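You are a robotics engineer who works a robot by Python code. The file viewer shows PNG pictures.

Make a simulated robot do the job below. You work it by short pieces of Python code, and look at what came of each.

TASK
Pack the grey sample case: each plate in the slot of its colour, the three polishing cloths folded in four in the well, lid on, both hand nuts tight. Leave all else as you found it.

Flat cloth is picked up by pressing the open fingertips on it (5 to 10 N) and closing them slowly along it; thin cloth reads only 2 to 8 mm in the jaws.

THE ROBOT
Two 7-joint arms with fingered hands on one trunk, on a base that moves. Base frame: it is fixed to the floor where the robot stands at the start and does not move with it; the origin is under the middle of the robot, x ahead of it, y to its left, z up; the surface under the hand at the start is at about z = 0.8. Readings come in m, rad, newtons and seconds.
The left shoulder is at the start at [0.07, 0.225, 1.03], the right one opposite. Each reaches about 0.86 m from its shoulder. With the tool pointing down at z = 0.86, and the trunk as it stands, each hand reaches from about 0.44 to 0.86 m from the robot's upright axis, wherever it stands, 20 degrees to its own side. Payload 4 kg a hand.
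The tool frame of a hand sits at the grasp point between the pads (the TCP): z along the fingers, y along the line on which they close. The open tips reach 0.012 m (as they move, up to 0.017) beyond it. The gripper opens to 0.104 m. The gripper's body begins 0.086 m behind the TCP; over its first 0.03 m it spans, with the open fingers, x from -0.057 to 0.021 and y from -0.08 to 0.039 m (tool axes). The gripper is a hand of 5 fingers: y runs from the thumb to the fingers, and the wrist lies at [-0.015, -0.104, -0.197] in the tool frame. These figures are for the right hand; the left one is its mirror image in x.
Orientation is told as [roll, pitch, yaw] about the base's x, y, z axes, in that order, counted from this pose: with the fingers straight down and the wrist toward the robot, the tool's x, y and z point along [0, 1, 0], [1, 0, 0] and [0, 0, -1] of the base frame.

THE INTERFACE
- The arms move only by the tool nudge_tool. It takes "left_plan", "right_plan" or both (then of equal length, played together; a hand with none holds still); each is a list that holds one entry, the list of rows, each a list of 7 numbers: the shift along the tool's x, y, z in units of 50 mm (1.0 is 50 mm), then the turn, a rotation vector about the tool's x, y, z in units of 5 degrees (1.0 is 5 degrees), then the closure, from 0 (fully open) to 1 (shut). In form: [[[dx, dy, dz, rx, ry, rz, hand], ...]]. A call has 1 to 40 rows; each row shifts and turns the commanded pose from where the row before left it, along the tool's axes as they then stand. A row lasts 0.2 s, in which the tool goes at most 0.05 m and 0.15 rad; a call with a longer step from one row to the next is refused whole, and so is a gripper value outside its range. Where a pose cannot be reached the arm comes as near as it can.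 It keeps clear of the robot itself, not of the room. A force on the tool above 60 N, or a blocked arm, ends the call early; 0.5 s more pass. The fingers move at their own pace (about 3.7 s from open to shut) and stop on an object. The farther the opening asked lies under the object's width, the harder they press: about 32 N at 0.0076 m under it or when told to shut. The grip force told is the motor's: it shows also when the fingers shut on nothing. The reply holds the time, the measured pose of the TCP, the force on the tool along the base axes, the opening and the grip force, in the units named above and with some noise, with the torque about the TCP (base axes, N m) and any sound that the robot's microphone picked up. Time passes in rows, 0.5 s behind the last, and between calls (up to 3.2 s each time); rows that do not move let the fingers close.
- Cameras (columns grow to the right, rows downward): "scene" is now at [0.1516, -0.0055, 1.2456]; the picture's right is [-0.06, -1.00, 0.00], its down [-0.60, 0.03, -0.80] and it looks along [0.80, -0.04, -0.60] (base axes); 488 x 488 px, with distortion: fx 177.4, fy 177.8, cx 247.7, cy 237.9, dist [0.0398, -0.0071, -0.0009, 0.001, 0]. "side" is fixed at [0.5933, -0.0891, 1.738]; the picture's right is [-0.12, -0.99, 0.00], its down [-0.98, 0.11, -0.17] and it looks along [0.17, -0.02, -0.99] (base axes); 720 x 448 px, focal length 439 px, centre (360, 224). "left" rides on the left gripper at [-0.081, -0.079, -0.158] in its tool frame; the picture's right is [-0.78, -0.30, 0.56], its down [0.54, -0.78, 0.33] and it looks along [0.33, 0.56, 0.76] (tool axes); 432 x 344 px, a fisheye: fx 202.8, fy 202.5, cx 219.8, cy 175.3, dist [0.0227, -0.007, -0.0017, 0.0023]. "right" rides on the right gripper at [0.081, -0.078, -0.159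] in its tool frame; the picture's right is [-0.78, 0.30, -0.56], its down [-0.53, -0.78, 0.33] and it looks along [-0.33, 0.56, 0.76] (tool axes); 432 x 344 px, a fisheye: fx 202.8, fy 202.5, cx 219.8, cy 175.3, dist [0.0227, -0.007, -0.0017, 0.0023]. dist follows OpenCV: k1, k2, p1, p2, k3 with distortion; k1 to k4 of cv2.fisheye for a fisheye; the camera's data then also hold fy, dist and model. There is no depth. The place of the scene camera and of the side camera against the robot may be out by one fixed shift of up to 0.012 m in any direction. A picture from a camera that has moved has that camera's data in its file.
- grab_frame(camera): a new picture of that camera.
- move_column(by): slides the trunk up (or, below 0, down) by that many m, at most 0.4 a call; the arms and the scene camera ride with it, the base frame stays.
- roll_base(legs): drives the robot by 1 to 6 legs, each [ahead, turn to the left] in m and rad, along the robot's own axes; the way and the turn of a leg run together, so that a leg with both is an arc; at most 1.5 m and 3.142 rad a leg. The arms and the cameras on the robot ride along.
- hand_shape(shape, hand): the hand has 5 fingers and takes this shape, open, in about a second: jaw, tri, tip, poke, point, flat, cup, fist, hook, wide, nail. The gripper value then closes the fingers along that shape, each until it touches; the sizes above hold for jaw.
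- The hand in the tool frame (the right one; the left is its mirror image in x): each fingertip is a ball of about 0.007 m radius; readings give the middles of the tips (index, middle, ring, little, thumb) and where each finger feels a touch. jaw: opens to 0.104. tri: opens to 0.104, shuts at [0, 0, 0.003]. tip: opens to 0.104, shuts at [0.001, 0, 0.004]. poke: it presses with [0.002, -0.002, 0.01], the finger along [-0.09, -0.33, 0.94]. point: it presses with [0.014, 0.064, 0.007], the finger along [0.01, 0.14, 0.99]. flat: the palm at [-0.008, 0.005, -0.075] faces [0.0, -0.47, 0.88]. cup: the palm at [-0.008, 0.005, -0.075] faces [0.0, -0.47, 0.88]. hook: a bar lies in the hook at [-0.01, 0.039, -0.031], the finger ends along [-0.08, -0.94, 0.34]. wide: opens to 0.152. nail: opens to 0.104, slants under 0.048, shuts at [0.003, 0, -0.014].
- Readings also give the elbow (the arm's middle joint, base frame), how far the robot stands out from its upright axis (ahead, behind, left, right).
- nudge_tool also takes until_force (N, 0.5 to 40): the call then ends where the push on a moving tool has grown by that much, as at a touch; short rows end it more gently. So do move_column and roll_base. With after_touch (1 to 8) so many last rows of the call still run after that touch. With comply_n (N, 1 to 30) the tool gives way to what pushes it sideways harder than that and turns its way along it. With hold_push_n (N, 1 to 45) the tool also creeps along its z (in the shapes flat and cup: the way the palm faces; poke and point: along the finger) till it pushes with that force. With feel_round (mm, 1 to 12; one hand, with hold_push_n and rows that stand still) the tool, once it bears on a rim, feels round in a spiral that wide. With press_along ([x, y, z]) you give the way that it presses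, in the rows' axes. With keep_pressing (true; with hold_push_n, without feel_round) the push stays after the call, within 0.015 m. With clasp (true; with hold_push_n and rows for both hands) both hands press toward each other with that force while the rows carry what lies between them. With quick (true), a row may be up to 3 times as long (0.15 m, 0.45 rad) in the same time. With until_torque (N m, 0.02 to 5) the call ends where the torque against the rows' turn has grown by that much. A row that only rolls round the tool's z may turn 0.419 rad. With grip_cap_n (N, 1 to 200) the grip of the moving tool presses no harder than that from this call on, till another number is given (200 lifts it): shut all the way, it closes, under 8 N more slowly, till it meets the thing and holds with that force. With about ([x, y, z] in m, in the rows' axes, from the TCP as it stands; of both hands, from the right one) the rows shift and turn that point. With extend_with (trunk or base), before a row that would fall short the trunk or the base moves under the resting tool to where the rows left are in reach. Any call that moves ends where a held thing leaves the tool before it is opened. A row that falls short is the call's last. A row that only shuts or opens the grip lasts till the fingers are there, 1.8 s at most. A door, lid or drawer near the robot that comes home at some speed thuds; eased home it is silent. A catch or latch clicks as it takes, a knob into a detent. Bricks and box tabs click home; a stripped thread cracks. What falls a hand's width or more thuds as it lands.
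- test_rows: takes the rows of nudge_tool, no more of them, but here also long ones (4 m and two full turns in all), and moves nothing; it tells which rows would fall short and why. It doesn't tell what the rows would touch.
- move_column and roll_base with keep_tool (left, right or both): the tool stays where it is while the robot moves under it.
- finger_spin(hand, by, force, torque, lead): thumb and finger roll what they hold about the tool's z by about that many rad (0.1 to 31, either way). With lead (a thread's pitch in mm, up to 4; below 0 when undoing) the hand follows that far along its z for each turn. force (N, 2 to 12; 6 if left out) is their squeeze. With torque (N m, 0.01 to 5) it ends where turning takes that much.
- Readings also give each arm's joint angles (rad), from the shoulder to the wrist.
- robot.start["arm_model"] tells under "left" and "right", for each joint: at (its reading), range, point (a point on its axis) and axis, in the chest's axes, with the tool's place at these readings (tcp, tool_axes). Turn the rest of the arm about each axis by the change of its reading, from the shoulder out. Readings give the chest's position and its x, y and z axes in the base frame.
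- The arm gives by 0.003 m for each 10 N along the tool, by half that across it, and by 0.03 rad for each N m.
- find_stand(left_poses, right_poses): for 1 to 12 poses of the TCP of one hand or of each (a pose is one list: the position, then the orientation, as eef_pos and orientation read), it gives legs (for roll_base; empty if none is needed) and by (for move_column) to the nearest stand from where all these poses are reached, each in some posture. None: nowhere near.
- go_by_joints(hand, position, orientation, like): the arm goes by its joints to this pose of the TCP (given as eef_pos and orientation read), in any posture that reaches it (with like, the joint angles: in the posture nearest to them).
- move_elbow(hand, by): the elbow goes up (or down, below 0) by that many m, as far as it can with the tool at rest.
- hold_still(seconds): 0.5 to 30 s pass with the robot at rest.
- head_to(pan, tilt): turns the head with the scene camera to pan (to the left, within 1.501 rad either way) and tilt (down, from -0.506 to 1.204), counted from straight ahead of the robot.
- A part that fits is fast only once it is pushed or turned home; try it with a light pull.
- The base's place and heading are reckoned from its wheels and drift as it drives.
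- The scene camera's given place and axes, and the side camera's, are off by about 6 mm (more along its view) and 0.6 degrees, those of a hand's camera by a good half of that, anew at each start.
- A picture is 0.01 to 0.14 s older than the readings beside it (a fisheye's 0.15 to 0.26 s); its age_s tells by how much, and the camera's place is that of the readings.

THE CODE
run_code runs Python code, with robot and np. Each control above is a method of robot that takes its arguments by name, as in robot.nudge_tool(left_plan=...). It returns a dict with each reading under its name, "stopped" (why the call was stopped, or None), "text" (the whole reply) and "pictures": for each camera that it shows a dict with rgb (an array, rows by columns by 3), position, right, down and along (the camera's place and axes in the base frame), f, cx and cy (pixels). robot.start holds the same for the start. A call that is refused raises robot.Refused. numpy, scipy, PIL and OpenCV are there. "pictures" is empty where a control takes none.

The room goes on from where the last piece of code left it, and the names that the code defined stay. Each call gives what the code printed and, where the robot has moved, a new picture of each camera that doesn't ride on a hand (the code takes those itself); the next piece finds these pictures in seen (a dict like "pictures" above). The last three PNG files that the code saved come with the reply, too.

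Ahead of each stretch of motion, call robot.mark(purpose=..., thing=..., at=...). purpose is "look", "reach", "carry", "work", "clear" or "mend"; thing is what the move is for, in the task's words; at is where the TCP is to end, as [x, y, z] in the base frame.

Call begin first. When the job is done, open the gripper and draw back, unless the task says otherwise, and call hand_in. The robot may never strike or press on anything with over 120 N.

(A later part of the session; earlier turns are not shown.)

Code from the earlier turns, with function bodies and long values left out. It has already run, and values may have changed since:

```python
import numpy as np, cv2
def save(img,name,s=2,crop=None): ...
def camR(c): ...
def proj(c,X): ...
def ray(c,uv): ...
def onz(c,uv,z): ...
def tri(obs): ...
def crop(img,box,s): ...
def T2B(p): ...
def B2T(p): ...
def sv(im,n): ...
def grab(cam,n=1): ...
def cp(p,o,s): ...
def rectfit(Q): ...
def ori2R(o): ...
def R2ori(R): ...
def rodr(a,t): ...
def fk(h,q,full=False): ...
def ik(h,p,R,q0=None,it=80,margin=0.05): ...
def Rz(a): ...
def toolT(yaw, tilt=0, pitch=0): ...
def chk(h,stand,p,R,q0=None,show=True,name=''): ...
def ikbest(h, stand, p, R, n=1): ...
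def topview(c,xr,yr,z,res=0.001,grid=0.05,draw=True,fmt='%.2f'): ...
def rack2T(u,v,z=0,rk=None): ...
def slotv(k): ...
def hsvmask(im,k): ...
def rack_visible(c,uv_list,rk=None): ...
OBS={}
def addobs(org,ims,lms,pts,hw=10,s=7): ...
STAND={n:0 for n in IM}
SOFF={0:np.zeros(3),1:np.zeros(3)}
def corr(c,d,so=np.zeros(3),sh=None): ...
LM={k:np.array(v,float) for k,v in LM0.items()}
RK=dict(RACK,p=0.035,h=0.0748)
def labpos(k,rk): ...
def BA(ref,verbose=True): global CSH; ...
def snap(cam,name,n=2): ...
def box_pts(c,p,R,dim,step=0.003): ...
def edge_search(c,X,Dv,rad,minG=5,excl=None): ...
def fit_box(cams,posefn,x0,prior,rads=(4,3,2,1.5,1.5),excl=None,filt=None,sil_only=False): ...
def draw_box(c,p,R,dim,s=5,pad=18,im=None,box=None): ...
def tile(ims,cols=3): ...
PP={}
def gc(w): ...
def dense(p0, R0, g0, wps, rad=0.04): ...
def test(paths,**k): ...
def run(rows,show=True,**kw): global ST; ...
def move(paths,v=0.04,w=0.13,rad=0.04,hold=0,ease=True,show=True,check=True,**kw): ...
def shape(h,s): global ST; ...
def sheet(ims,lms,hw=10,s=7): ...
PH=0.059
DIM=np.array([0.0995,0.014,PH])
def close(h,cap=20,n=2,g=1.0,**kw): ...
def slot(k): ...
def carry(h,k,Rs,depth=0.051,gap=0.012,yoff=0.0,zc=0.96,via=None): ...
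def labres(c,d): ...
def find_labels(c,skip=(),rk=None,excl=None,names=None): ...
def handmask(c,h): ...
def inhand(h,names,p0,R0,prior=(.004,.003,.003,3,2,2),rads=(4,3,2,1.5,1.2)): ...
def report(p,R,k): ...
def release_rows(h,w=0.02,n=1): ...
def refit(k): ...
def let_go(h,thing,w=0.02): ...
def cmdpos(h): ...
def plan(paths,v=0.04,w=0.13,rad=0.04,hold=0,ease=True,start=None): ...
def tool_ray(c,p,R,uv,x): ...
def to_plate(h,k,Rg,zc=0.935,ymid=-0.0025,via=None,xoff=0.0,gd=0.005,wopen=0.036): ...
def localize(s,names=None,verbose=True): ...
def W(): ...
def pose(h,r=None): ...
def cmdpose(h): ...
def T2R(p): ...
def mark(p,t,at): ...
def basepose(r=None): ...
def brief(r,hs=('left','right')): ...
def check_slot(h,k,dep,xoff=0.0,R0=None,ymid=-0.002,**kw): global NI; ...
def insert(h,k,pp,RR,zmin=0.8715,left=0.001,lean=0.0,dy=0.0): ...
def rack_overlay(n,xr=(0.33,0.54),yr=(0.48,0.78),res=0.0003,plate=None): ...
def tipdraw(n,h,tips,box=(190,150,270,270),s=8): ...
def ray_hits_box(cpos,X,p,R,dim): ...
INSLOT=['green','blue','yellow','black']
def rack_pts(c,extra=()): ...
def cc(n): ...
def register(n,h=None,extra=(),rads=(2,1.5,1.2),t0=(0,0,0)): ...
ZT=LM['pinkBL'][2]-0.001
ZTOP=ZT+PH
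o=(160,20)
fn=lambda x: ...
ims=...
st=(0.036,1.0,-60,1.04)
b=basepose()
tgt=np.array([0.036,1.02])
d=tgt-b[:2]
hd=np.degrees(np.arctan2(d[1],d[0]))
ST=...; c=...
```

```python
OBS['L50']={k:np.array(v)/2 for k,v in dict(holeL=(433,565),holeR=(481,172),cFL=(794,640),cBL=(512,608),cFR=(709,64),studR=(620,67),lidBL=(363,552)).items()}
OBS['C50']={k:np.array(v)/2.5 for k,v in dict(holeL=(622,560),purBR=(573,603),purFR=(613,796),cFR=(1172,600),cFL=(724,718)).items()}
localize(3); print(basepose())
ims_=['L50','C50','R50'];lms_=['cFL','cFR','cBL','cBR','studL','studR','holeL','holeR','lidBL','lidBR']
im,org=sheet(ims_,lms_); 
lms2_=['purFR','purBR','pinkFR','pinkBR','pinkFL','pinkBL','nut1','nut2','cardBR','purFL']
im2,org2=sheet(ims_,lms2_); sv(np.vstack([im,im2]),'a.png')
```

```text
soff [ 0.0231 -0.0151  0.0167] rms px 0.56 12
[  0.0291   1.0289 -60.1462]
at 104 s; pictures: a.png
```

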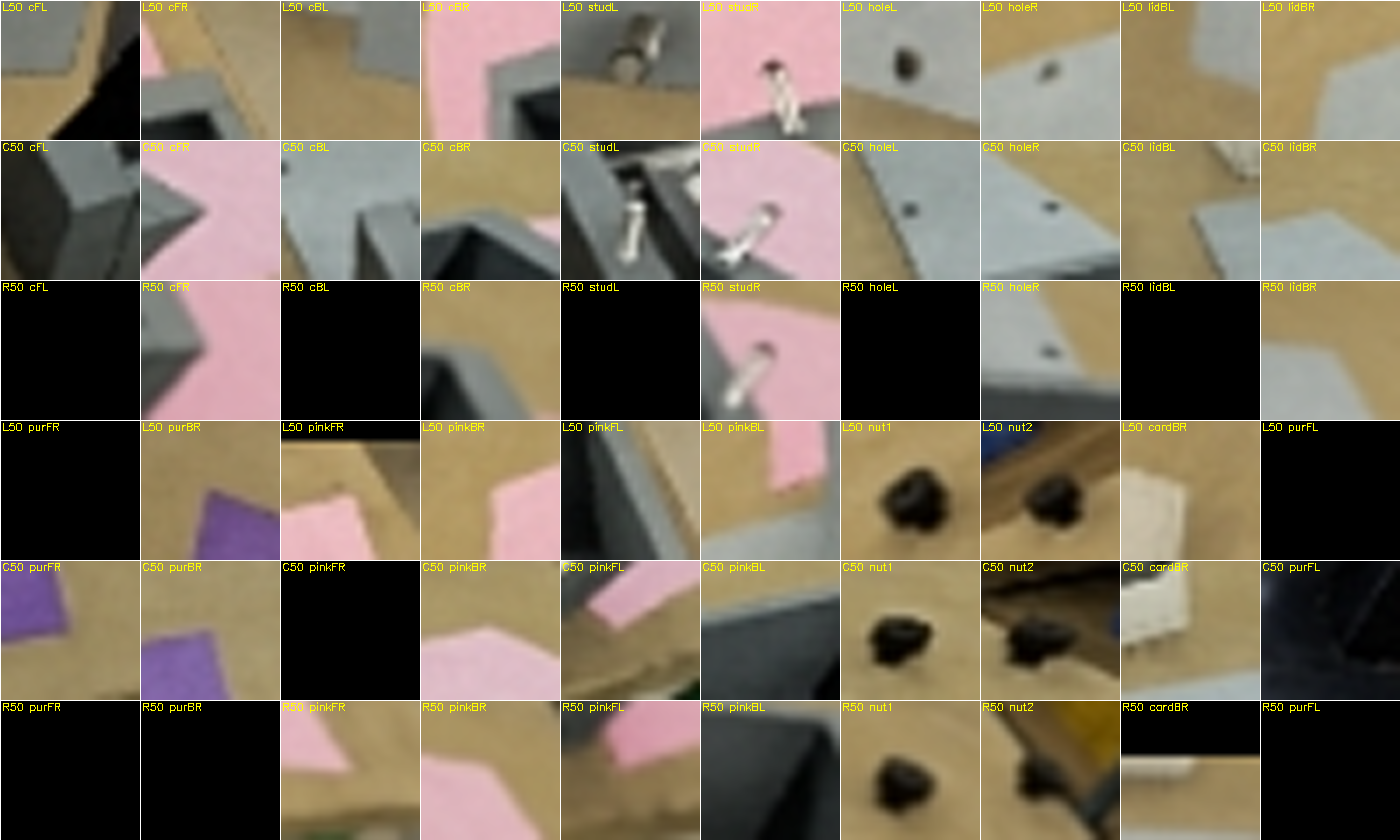

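```python
OBS['L50']={};OBS['C50']={}
addobs(org,ims_,lms_,[(73,73),(215,71),(351,68),(488,66),(627,68),(772,70),(907,65),(1049,71),(1191,65),(1327,71),(72,210),(207,211),(358,208),(492,208),(635,205),(770,211),(910,210),(1051,207),(1192,209),(1332,211),(206,350),(488,346),(764,351),(1049,352),(1335,349)])
addobs(org2,ims_,lms2_,[(x,y-420) for x,y in [(209,488),(355,495),(490,491),(772,494),(1187,486),(69,633),(212,631),(490,627),(616,631),(1189,630),(352,772),(492,765),(618,774)]])
localize(3)
d=find_labels(cc('L50'),excl=handmask(cc('L50'),'left')); print(labres(cc('L50'),d)); OBS['L50'].update(d)
BA(1); ZT=LM['pinkBL'][2]-0.001; ZTOP=ZT+PH
fn=lambda x:(np.array([x[0],x[1],ZT+PH/2]),Rz(x[2]),DIM); ims=[]
for k,names in [('white',['L50','C50','S0','C43']),('red',['L50','C50','S0','C43']),('brown',['L50','C43','C3'])]:
    cams=[cc(n) for n in names]
    x,info=fit_box(cams,fn,PP[k],np.array([.008,.008,5]),rads=(2,1.5,1.5,1.2)); PP[k]=x; print(k,x,info); ims+=[draw_box(c,*fn(x),s=7,pad=8)[0] for c in cams[:2]]
sv(tile(ims,3),'a.png')
```

```text
soff [ 0.0231 -0.0151  0.017 ] rms px 0.43 38
{'black_b': [0.1, 0.6], 'black_f': [-0.4, 0.9], 'orange_f': [-0.6, 0.7], 'green_b': [0.1, 0.3], 'green_f': [-0.6, 0.7], 'blue_b': [-0.1, 0.2], 'blue_f': [-0.5, 0.8], 'red_f': [-0.8, 0.7], 'brown_b': [0.1, -0.2], 'brown_f': [-0.6, 0.7]}
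R [ 0.0014 -0.0013  0.0047  0.0053 -0.0041  0.0055] +- [0.0012 0.0008 0.0015 0.001  0.0014 0.0008]
L [ 0.0016  0.0013 -0.0018 -0.001   0.0023  0.0059] +- [0.0012 0.0009 0.0016 0.0012 0.0015 0.0011]
C [ 0.0002 -0.0037  0.0004 -0.0015 -0.0007  0.008 ] +- [0.0012 0.0015 0.0014 0.0012 0.0007 0.0007]
S [ 0.0066 -0.0032 -0.0067 -0.0029 -0.0014  0.0039] +- [0.002  0.0026 0.002  0.0027 0.002  0.0007]
sh [-0.0002 -0.0037  0.008 ] soff {0: array([-0.0009, -0.0007,  0.0006]), 1: array([0., 0., 0.]), 2: array([ 0.0016, -0.0005, -0.0053]), 3: array([ 0.0229, -0.0157,  0.0172])}
{'x': 0.4325, 'y': 0.6258, 'a': -1.0257, 'z': 0.8337, 'p': 0.0351, 'h': 0.0753} +- [0.0005 0.0004 0.0692 0.002  0.0001 0.0002]
holeL [0.6631 0.7901 0.8099]; holeR [0.6595 0.2737 0.8099]; lidBL [0.7675 0.8015 0.8101]; lidBR [0.7637 0.2608 0.8099]; studL [0.4353 0.7847 0.9075]; studR [0.4261 0.2679 0.9065]; cFL [0.3306 0.7982 0.8802]; cBL [0.5407 0.7946 0.8799]; cFR [0.3213 0.2585 0.8798]; cBR [0.5305 0.2547 0.88  ]; pinkBL [0.5844 0.2402 0.8054]; pinkBR [ 0.5804 -0.0307  0.8049]; pinkFL [0.309  0.2481 0.8048]; purFL [0.3451 1.1755 0.8053]; purFR [0.3274 0.905  0.805 ]; purBL [0.6171 1.1534 0.8055]; purBR [0.5997 0.8838 0.8052]; nut1 [0.7769 0.0899 0.8296]; cardBR [0.8346 0.341  0.8084]; nut2 [ 0.7208 -0.1177  0.8298]; pinkFR [ 0.3066 -0.0232  0.8054]; 
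{'S0': 0.17, 'R0': 0.39, 'R1': 0.27, 'L0': 0.34, 'L1': 0.34, 'C0': 0.18, 'C1': 0.31, 'C2': 0.35, 'R2': 0.67, 'S2': 0.26, 'C3': 0.21, 'R4': 0.19, 'R3': 0.32, 'R21': 0.23, 'C21': 0.23, 'L21': 0.39, 'R31': 0.06, 'L50': 0.19, 'C50': 0.25, 'R50': 0.3}
[('C2', 'cBL', [-1.4, -0.1]), ('R2', 'studR', [1.9, -0.6])]
white [0.7837 0.8845 5.0741] {'n': 663, 'inl': 0.94, 'sd': array([0.0002, 0.0001, 0.1368])}
red [ 0.9336  0.856  40.4597] {'n': 563, 'inl': 0.91, 'sd': array([0.0002, 0.0002, 0.1799])}
brown [ 0.9885  0.9642 91.8712] {'n': 471, 'inl': 0.93, 'sd': array([0.0002, 0.0002, 0.3281])}
at 104 s; pictures: a.png
```

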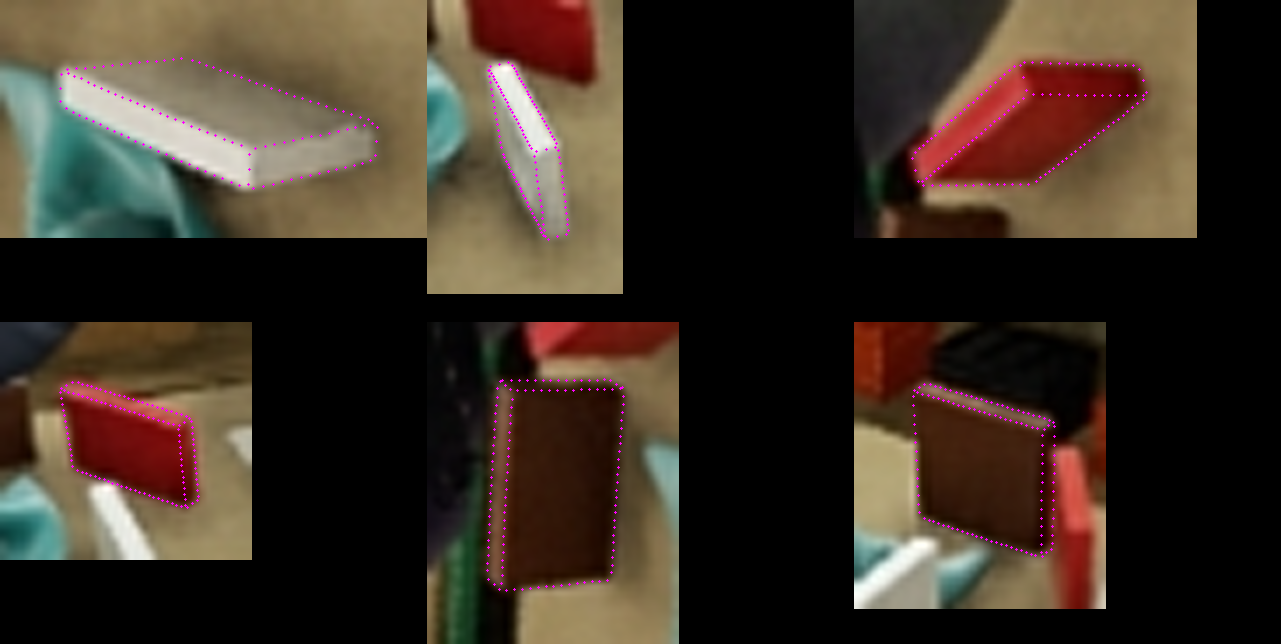

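```python
def to_plate(h,k,Rg,zc=0.935,ymid=-0.0025,via=None,xoff=0.0,gd=0.005,wopen=0.036,lift=True):
    g=PP[k]; ax=Rz(g[2])[:,0]; ax=ax*np.sign(ax@Rg[:,0]); pg=np.array([g[0],g[1],ZTOP-gd])-Rg[:,1]*ymid*0.4+ax*xoff; p,R=pose(h)
    wps=([([p[0],p[1],zc],R,None)] if lift else [])+(via or [])+[(pg+[0,0,zc-pg[2]-0.01],Rg,gc(wopen+0.004)),(pg+[0,0,0.02],Rg,gc(wopen)),(pg,Rg,gc(wopen-0.002))]
    rows=plan({h:wps},rad=0.04); t=robot.test_rows(**{h+'_plan':[rows[h]]})['text']; assert 'would fall short' not in t,t
    rows[h]+=[[0,0,0,0,0,0,1.0]]*2; mark('reach',k+' plate',pg); run(rows,grip_cap_n=20); print('target',pg)
def carry(h,k,Rs,depth,gap=0.012,off=(0,0),zc=0.96,via=None,first=None):
    p,R=pose(h); s=slot(k)+[off[0],off[1],0]; end=s+[0,0,gap+depth]
    wps=[(first if first is not None else [p[0],p[1],zc-0.01],R)]+([] if via is None else via)+[([s[0],s[1],zc],Rs),(end,Rs)]
    mark('carry',k+' plate',s+[0,0,0.035]); move({h:wps},rad=0.05,hold=2)
mark('reach','white plate',[*PP['white'][:2],0.859]); shape('left','tri')
to_plate('left','white',toolT(PP['white'][2]-90),lift=False)
dep=pose('left')[0][2]-ZT
c=snap('left','L51',2); save(c['rgb'],'l.png',2)
if 0.004<ST['left_opening']<0.015:
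    carry('left','white',toolT(-90+RK['a']),dep,off=(0,-0.002),via=[([0.56,0.74,0.965],toolT(-89))]); NI=60; pp,RR=check_slot('left','white',dep)
    sv(rack_overlay('L%d'%NI),'b.png')
```

```text
left tri [[-0.0076, 0.0584, 0.0026], [0.0085, 0.0589, 0.004], [0.0252, -0.007, -0.0529], [0.0365, -0.0092, -0.0565], [-0.0004, -0.0581, 0.002]] 0.1021
t 109.2 stopped: None base [  0.029    1.0284 -60.1173] chest z 1.0252
left T [0.7844 0.8836 0.8585] oriT [  0.    0.  -84.9] F_T [-0.3 -1.4  2.1] M [ 0.26 -0.05  0.3 ] open 0.0081 grip 19.9 q [ 1.08  1.47 -0.91  1.26  1.88 -1.21 -0.71] elb [0.56 1.18 1.01]
  > left_mean force: [-1.26, -0.63, 2.09]
  > left_touch: [[-0.0084, 0.005, 0.0041], [0.0088, 0.0059, 0.0031], -, -, [-0.0001, -0.0088, 0.0031]]
  > right_mean force: [-0.26, -0.61, -0.92]
target [0.7838 0.8836 0.8584]
t 112.8 stopped: None base [  0.029    1.0284 -60.1173] chest z 1.0274
left T [0.434  0.7112 0.8987] oriT [ -0.2   0.1 -90.9] F_T [-1.3  1.4  1. ] M [-0.13 -0.25  0.28] open 0.0079 grip 20.3 q [ 1.32  1.08 -1.03  2.17  1.34 -1.33  0.52] elb [0.58 1.06 1.  ]
  > left_mean force: [0.16, 1.74, 0.86]
  > left_touch: [[-0.0086, 0.0056, 0.0038], [0.0097, 0.0058, 0.0029], -, -, [-0.0001, -0.0089, 0.0031]]
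  > right_mean force: [-0.05, -0.58, -1.15]
{'black_f': [0.3, -1.1], 'orange_f': [0.1, -1.1], 'green_f': [0.2, -1.3], 'blue_f': [0.2, -1.3], 'red_f': [0.1, -1.2], 'brown_f': [0.1, -1.3]}
soff [ 0.0231 -0.0153  0.0169] rms px 0.27 54
{'black_f': [0.3, -0.8], 'orange_f': [0.1, -0.8], 'green_f': [0.1, -1.0], 'blue_f': [0.1, -1.0], 'red_f': [0.0, -0.9], 'brown_f': [-0.0, -1.0]}
fit [-0.0016 -0.0006 -0.0001  0.71   -1.0587 -1.1426] {'n': 236, 'inl': 0.89, 'sd': array([0.0002, 0.0003, 0.0006, 0.19  , 0.2488, 0.2307])}
bottom-slot mm [-0.8  0.1 10.8] rpy [ 0.71 -1.06 -1.14]
at 113 s; pictures: scene, side, l.png, a.png, b.png
```

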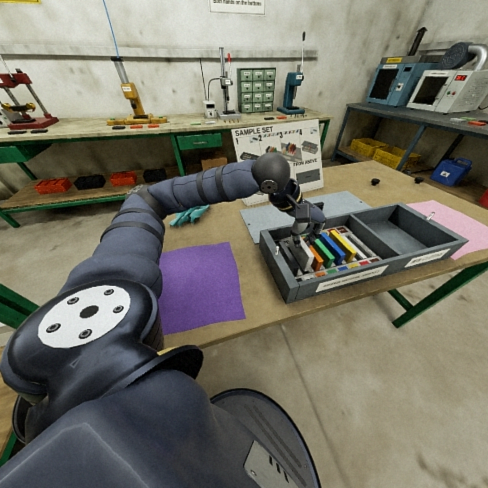

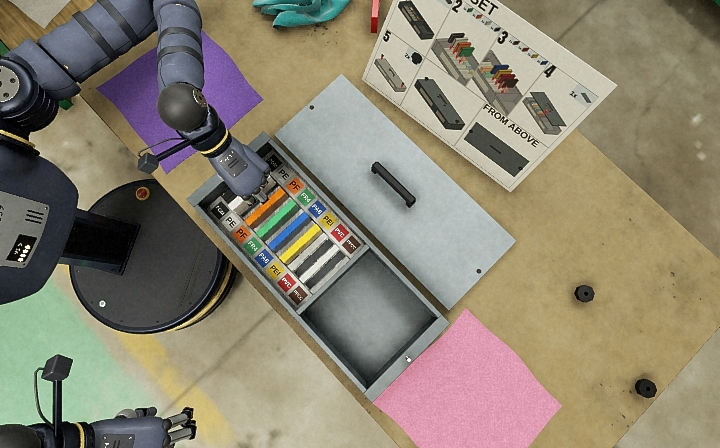

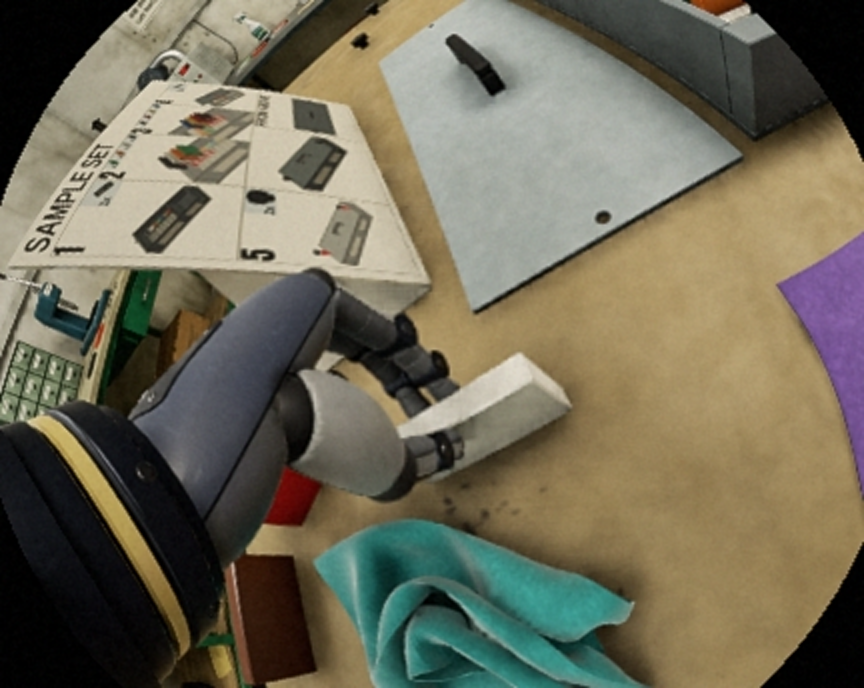

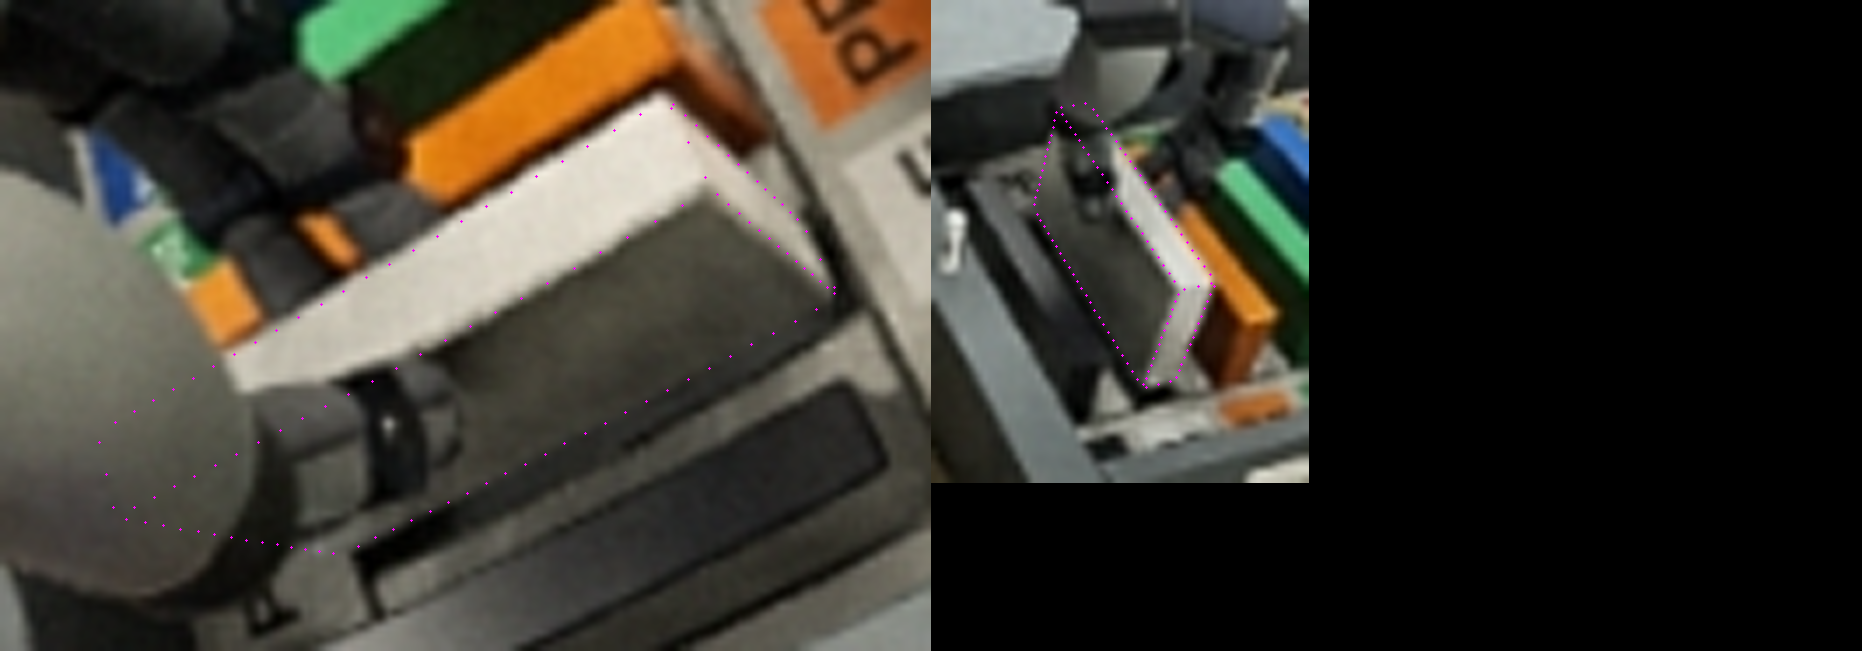

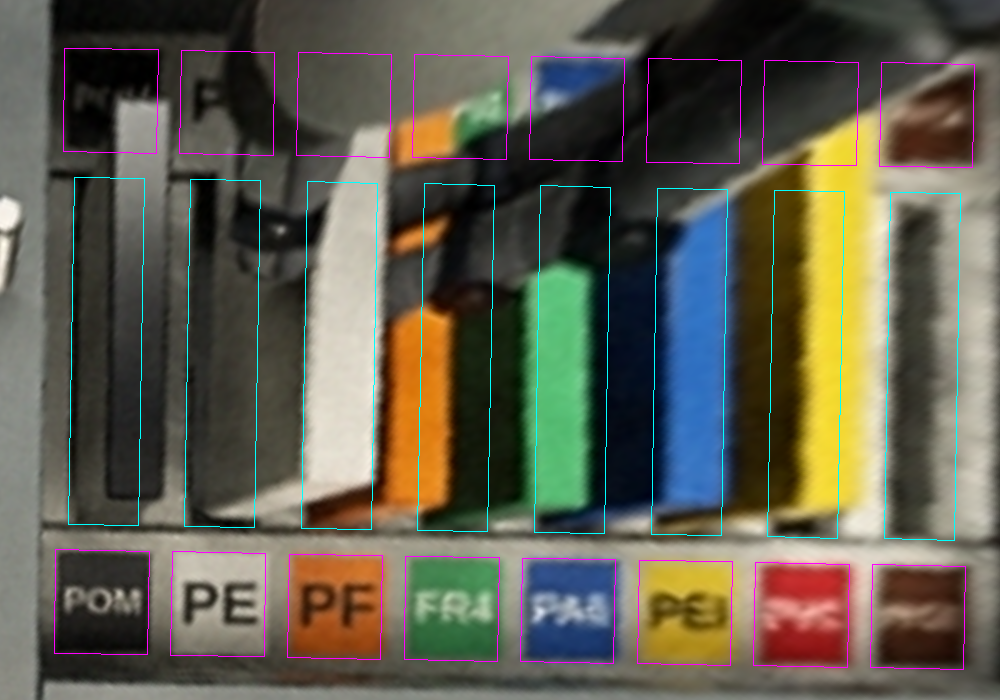

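```python
d=insert('left','white',pp,RR,dy=-0.0004)
if d<-0.009:
    let_go('left','white plate',0.018); print(ST['left_opening'],ST['left_grasp_force']); INSLOT.append('white')
    to_plate('left','red',toolT(PP['red'][2]-90),zc=0.945,via=[([0.72,0.87,0.95],toolT(-62),gc(0.036))])
    dep=pose('left')[0][2]-ZT
c=snap('left','L52',2); save(c['rgb'],'l.png',3)
```

```text
t 114.5 stopped: stopped in row 6 (left hand): the force on the tool changed by as much as was asked; the commanded pose now lies on the row's line, as far along as the tool got base [  0.029    1.0288 -60.1329] chest z 1.0274
left T [0.4367 0.7116 0.8815] oriT [ -1.2  -0.9 -89.6] F_T [ 0.   1.5 -0.4] M [-0.19  0.03  0.22] open 0.0073 grip 19.8 q [ 1.27  1.11 -1.04  2.19  1.29 -1.27  0.54] elb [0.58 1.07 0.99]
  > left_touch: [[-0.0096, 0.005, 0.0036], [0.0076, 0.0041, 0.0036], -, -, [-0.0008, -0.0102, 0.0037]]
wanted z 0.8715 bottom over rack top -0.0067
at 114 s; pictures: scene, side, l.png
```

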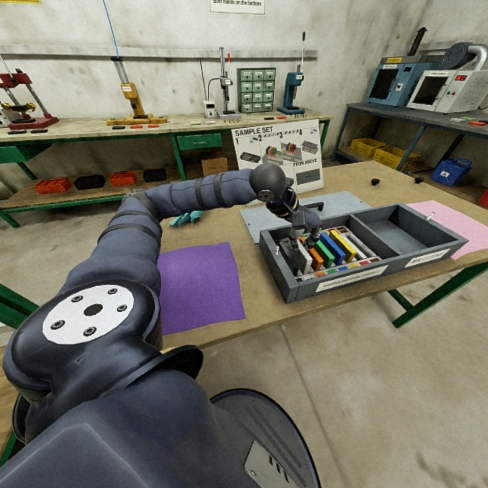

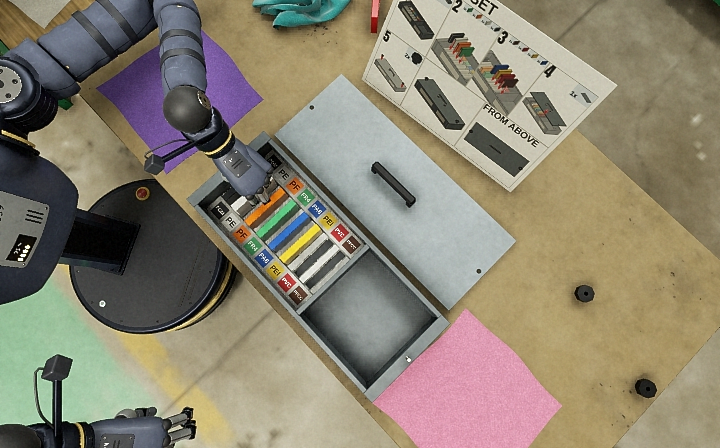

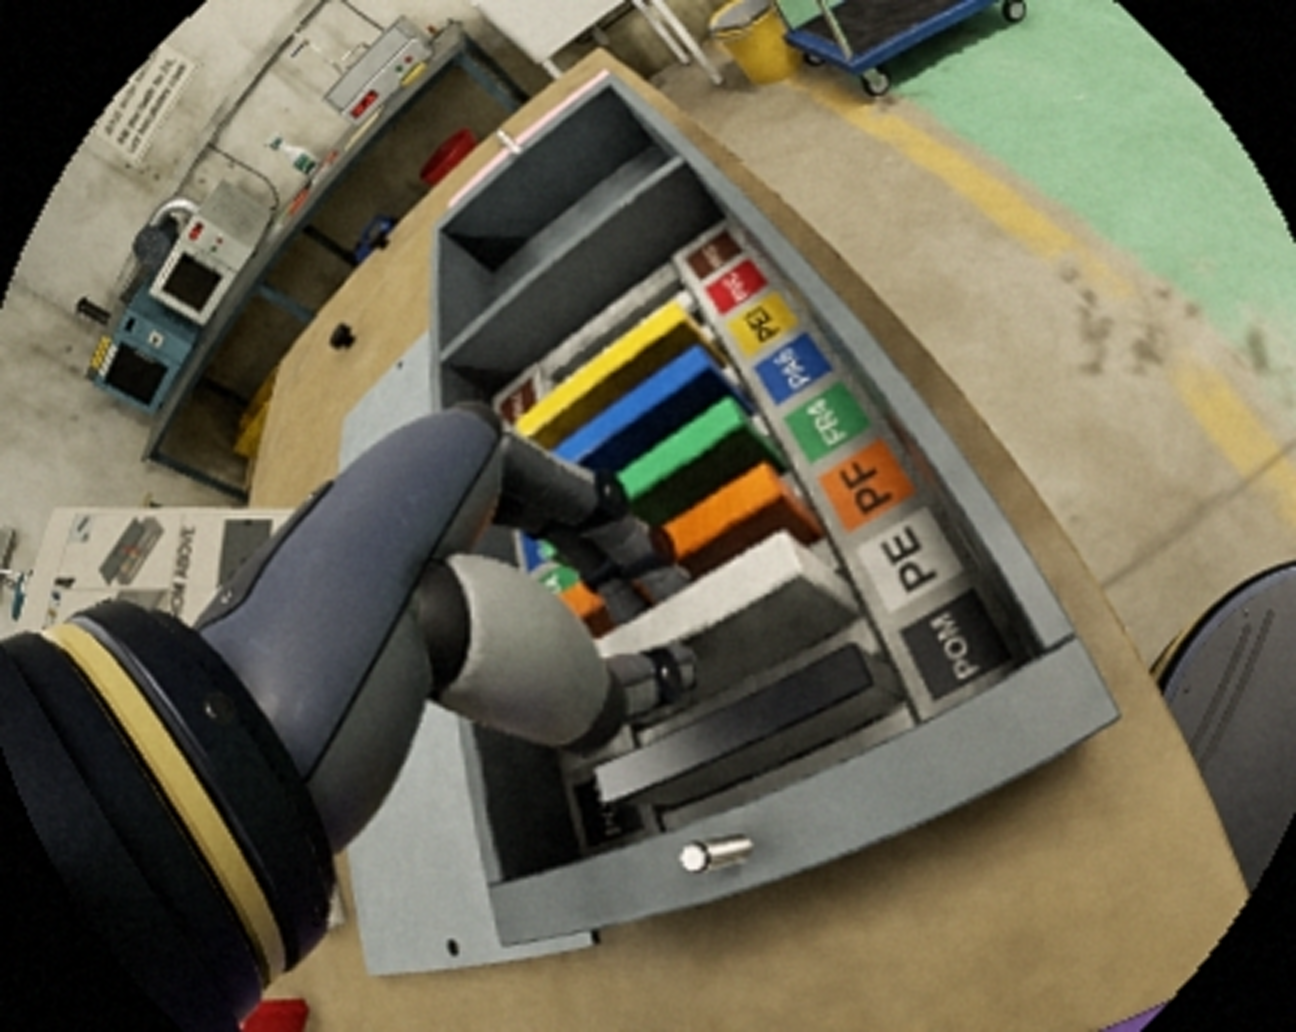

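```python
snap('scene','C52',3); snap('side','S52',3)
print(labres(cc('L52'),find_labels(cc('L52'),excl=handmask(cc('L52'),'left'))))
sv(np.hstack([rack_overlay('L52',(0.35,0.53),(0.65,0.78),0.0002),rack_overlay('S52',(0.35,0.53),(0.65,0.78),0.0002)]),'b.png')
pg_=slot('white')+[0,0,PH/2-0.0067]
pp2,RR2=inhand('left',['L52','C52'],pg_,Rz(RK['a']),rads=(3,2,1.5,1.2)); report(pp2,RR2,'white'); print(cmdpose('left')[0],pose('left')[0])
```

```text
{'black_f': [-0.2, -0.6], 'orange_f': [-0.3, -0.6], 'green_f': [-0.3, -0.7], 'blue_f': [-0.2, -0.8], 'brown_f': [-0.4, -0.8]}
fit [-0.0005  0.0008  0.0015  0.7999  1.4387 -1.2746] {'n': 242, 'inl': 0.78, 'sd': array([0.0002, 0.0004, 0.0007, 0.2152, 0.2963, 0.2898])}
bottom-slot mm [-1.6  1.5 -5.2] rpy [ 0.8   1.44 -1.27]
[0.4359 0.712  0.8816] [0.4367 0.7116 0.8815]
at 114 s; pictures: scene, side, b.png, a.png
```

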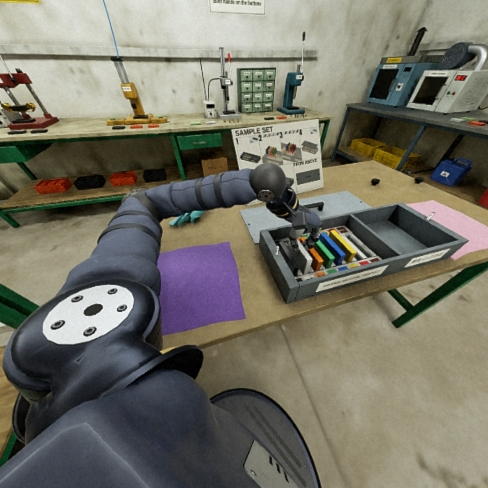

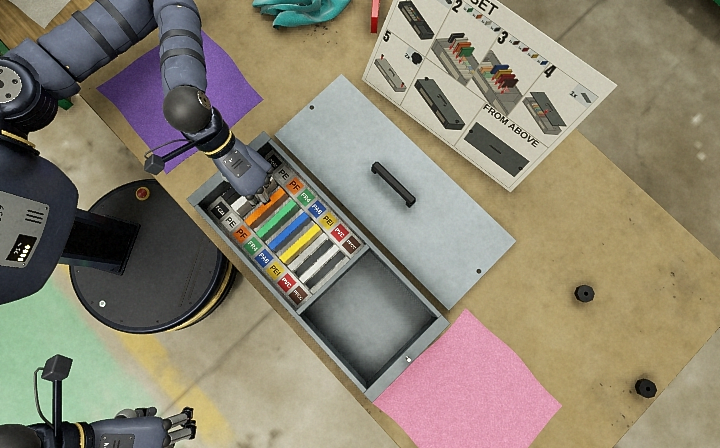

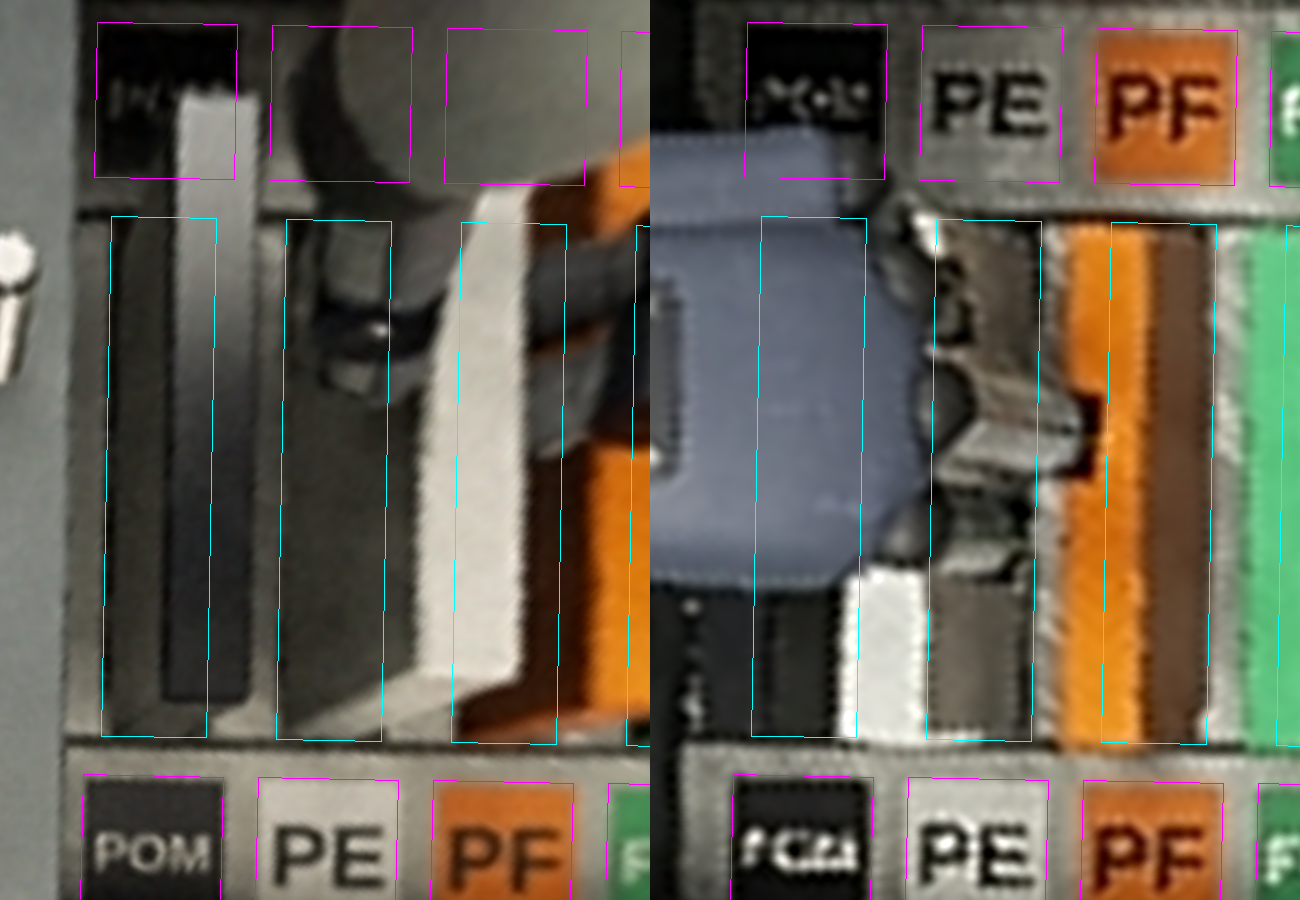

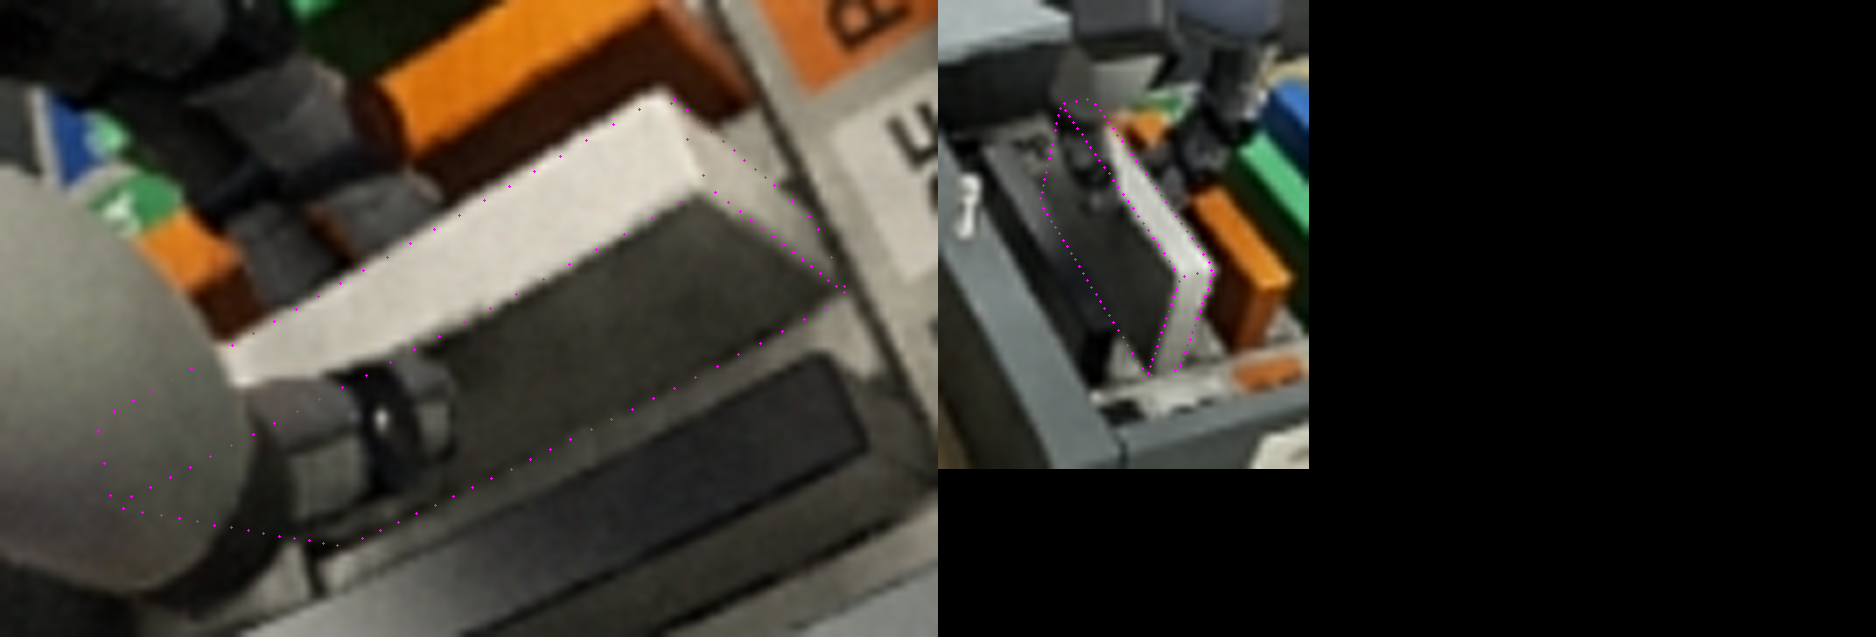

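```python
p,R=pose('left'); mark('clear','white plate',p+[0,0,0.05]); run({'left':[[0,0,0,0,0,0,gc(0.018)]]*2})
c=snap('left','L53',2); snap('scene','C53',2)
pg_=slot('white')+[0,0,PH/2-0.0213]
pp2,RR2=inhand('left',['L53','C53'],pg_,Rz(RK['a']),rads=(3,2,1.5,1.2)); report(pp2,RR2,'white')
```

```text
t 116.0 stopped: None base [  0.029    1.0288 -60.1329] chest z 1.0274
left T [0.4359 0.7117 0.8812] oriT [ -1.1  -0.9 -89.8] F_T [0.3 1.4 0.6] M [-0.17  0.04  0.12] open 0.0189 grip 0.0 q [ 1.27  1.11 -1.04  2.19  1.29 -1.27  0.54] elb [0.58 1.07 0.99]
  > left_mean force: [1.27, 0.61, 0.22]
  > right_mean force: [0.39, -1.27, -1.26]
fit [ 0.0003 -0.0026 -0.0049  3.8296  2.0162 -0.8455] {'n': 243, 'inl': 0.8, 'sd': array([0.0002, 0.0004, 0.0008, 0.2391, 0.3338, 0.2137])}
bottom-slot mm [ -1.4   0.6 -26.1] rpy [ 3.83  2.02 -0.85]
at 116 s; pictures: scene, side, a.png
```

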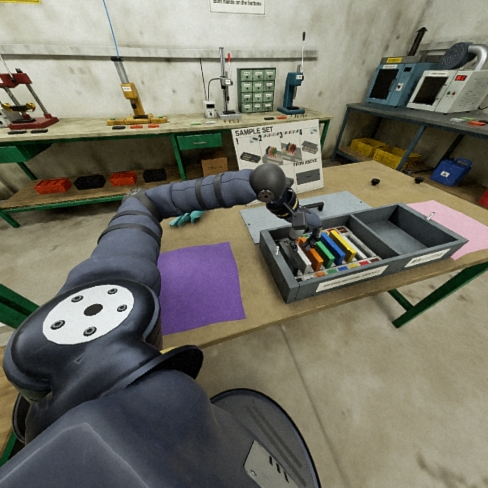

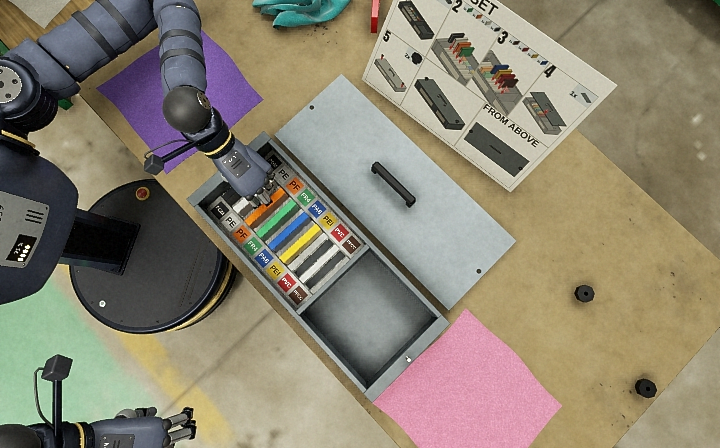

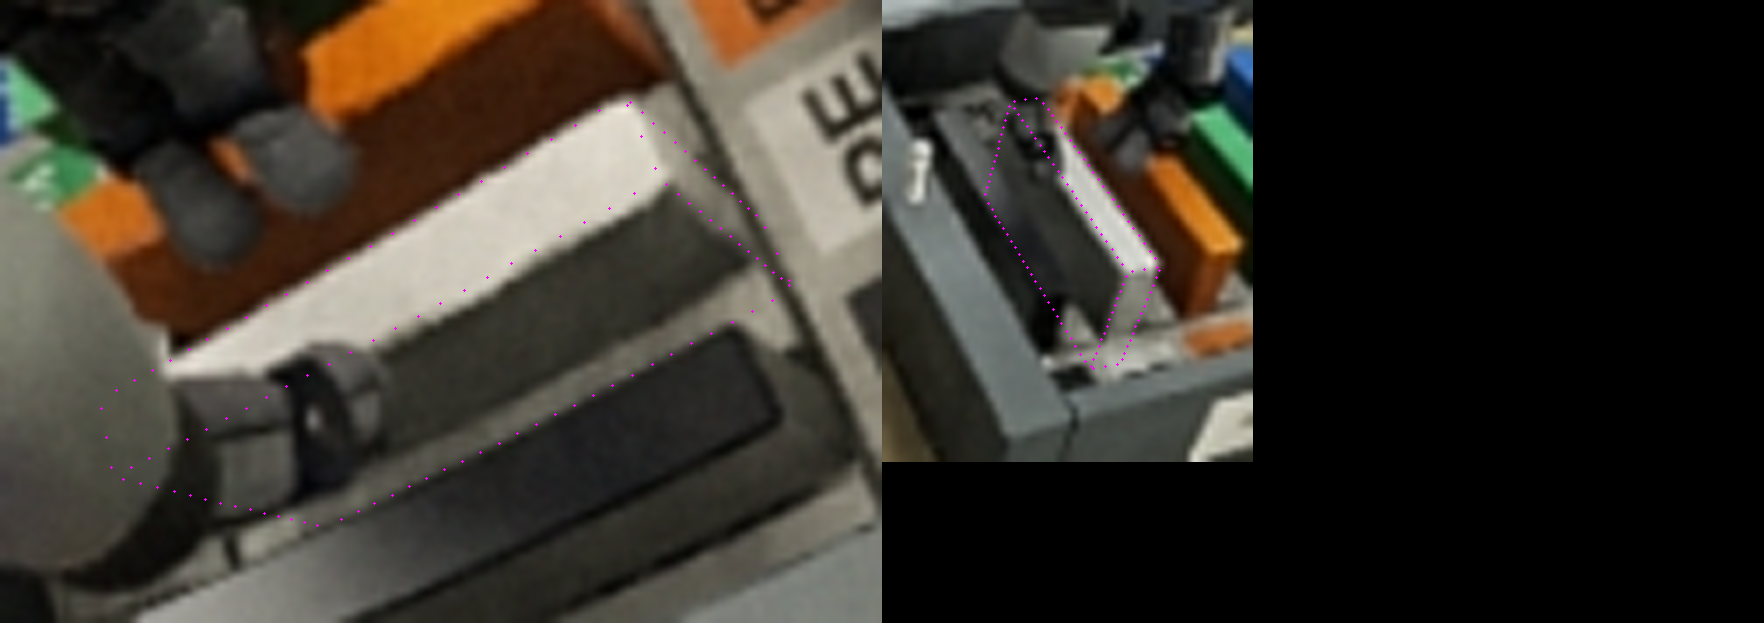

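```python
INSLOT.append('white')
to_plate('left','red',toolT(PP['red'][2]-90),zc=0.945,via=[([0.72,0.87,0.95],toolT(-62),gc(0.036))])
dep=pose('left')[0][2]-ZT
c=snap('left','L54',3); save(c['rgb'],'l.png',3)
if 0.004<ST['left_opening']<0.015:
    p,R=pose('left')
    carry('left','red',toolT(-90+RK['a']),dep,off=(0,-0.002),zc=0.965,first=p+[-0.004,0,0.06],via=[([0.74,0.80,0.97],toolT(-62))]); pp,RR=check_slot('left','red',dep)
    sv(rack_overlay('L%d'%NI),'b.png')
```

```text
t 122.1 stopped: None base [  0.029    1.0288 -60.1329] chest z 1.0281
left T [0.934  0.855  0.8578] oriT [ -0.2   0.1 -49.4] F_T [ 0.6 -1.   2.1] M [0.17 0.15 0.24] open 0.007 grip 20.1 q [ 1.44  1.   -0.87  0.41  1.3  -1.16 -0.51] elb [0.58 1.03 1.02]
  > left_mean force: [-0.57, -1.03, 1.87]
  > left_touch: [[-0.0093, 0.0069, 0.0042], [0.008, 0.0069, 0.0048], -, -, [0.0005, -0.0082, 0.0027]]
  > right_mean force: [0.49, -3.05, -0.94]
target [0.9342 0.8553 0.8584]
t 127.0 stopped: None base [  0.029    1.0288 -60.1329] chest z 1.0268
left T [0.4311 0.5361 0.8982] oriT [ -0.2  -0.3 -91. ] F_T [1.4 0.5 0.7] M [0.02 0.22 0.1 ] open 0.0067 grip 20.2 q [ 1.39  0.57 -1.09  1.56  1.17 -1.34  0.36] elb [0.53 0.9  0.98]
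  > left_mean force: [1.18, -0.69, 0.59]
  > left_touch: [[-0.0088, 0.0047, 0.0044], [0.0111, 0.0062, 0.0034], -, -, [0.0012, -0.0088, 0.0029]]
  > right_mean force: [0.87, -1.91, -0.32]
{'orange_f': [0.2, 0.4], 'green_f': [0.2, 0.2], 'blue_f': [0.2, 0.0], 'yellow_f': [0.1, -0.1], 'red_f': [0.2, -0.2], 'brown_f': [0.1, -0.2]}
soff [ 0.0231 -0.0153  0.017 ] rms px 0.26 60
{'orange_f': [0.2, 0.4], 'green_f': [0.1, 0.2], 'blue_f': [0.1, 0.0], 'yellow_f': [0.1, -0.1], 'red_f': [0.1, -0.2], 'brown_f': [0.1, -0.2]}
fit [ 0.0004 -0.0014 -0.0007  1.5066 -0.7246  0.7865] {'n': 220, 'inl': 0.85, 'sd': array([0.0001, 0.0003, 0.0005, 0.1985, 0.2471, 0.293 ])}
bottom-slot mm [ 1.1 -0.5 10.4] rpy [ 1.51 -0.72  0.79]
at 127 s; pictures: scene, side, l.png, a.png, b.png
```

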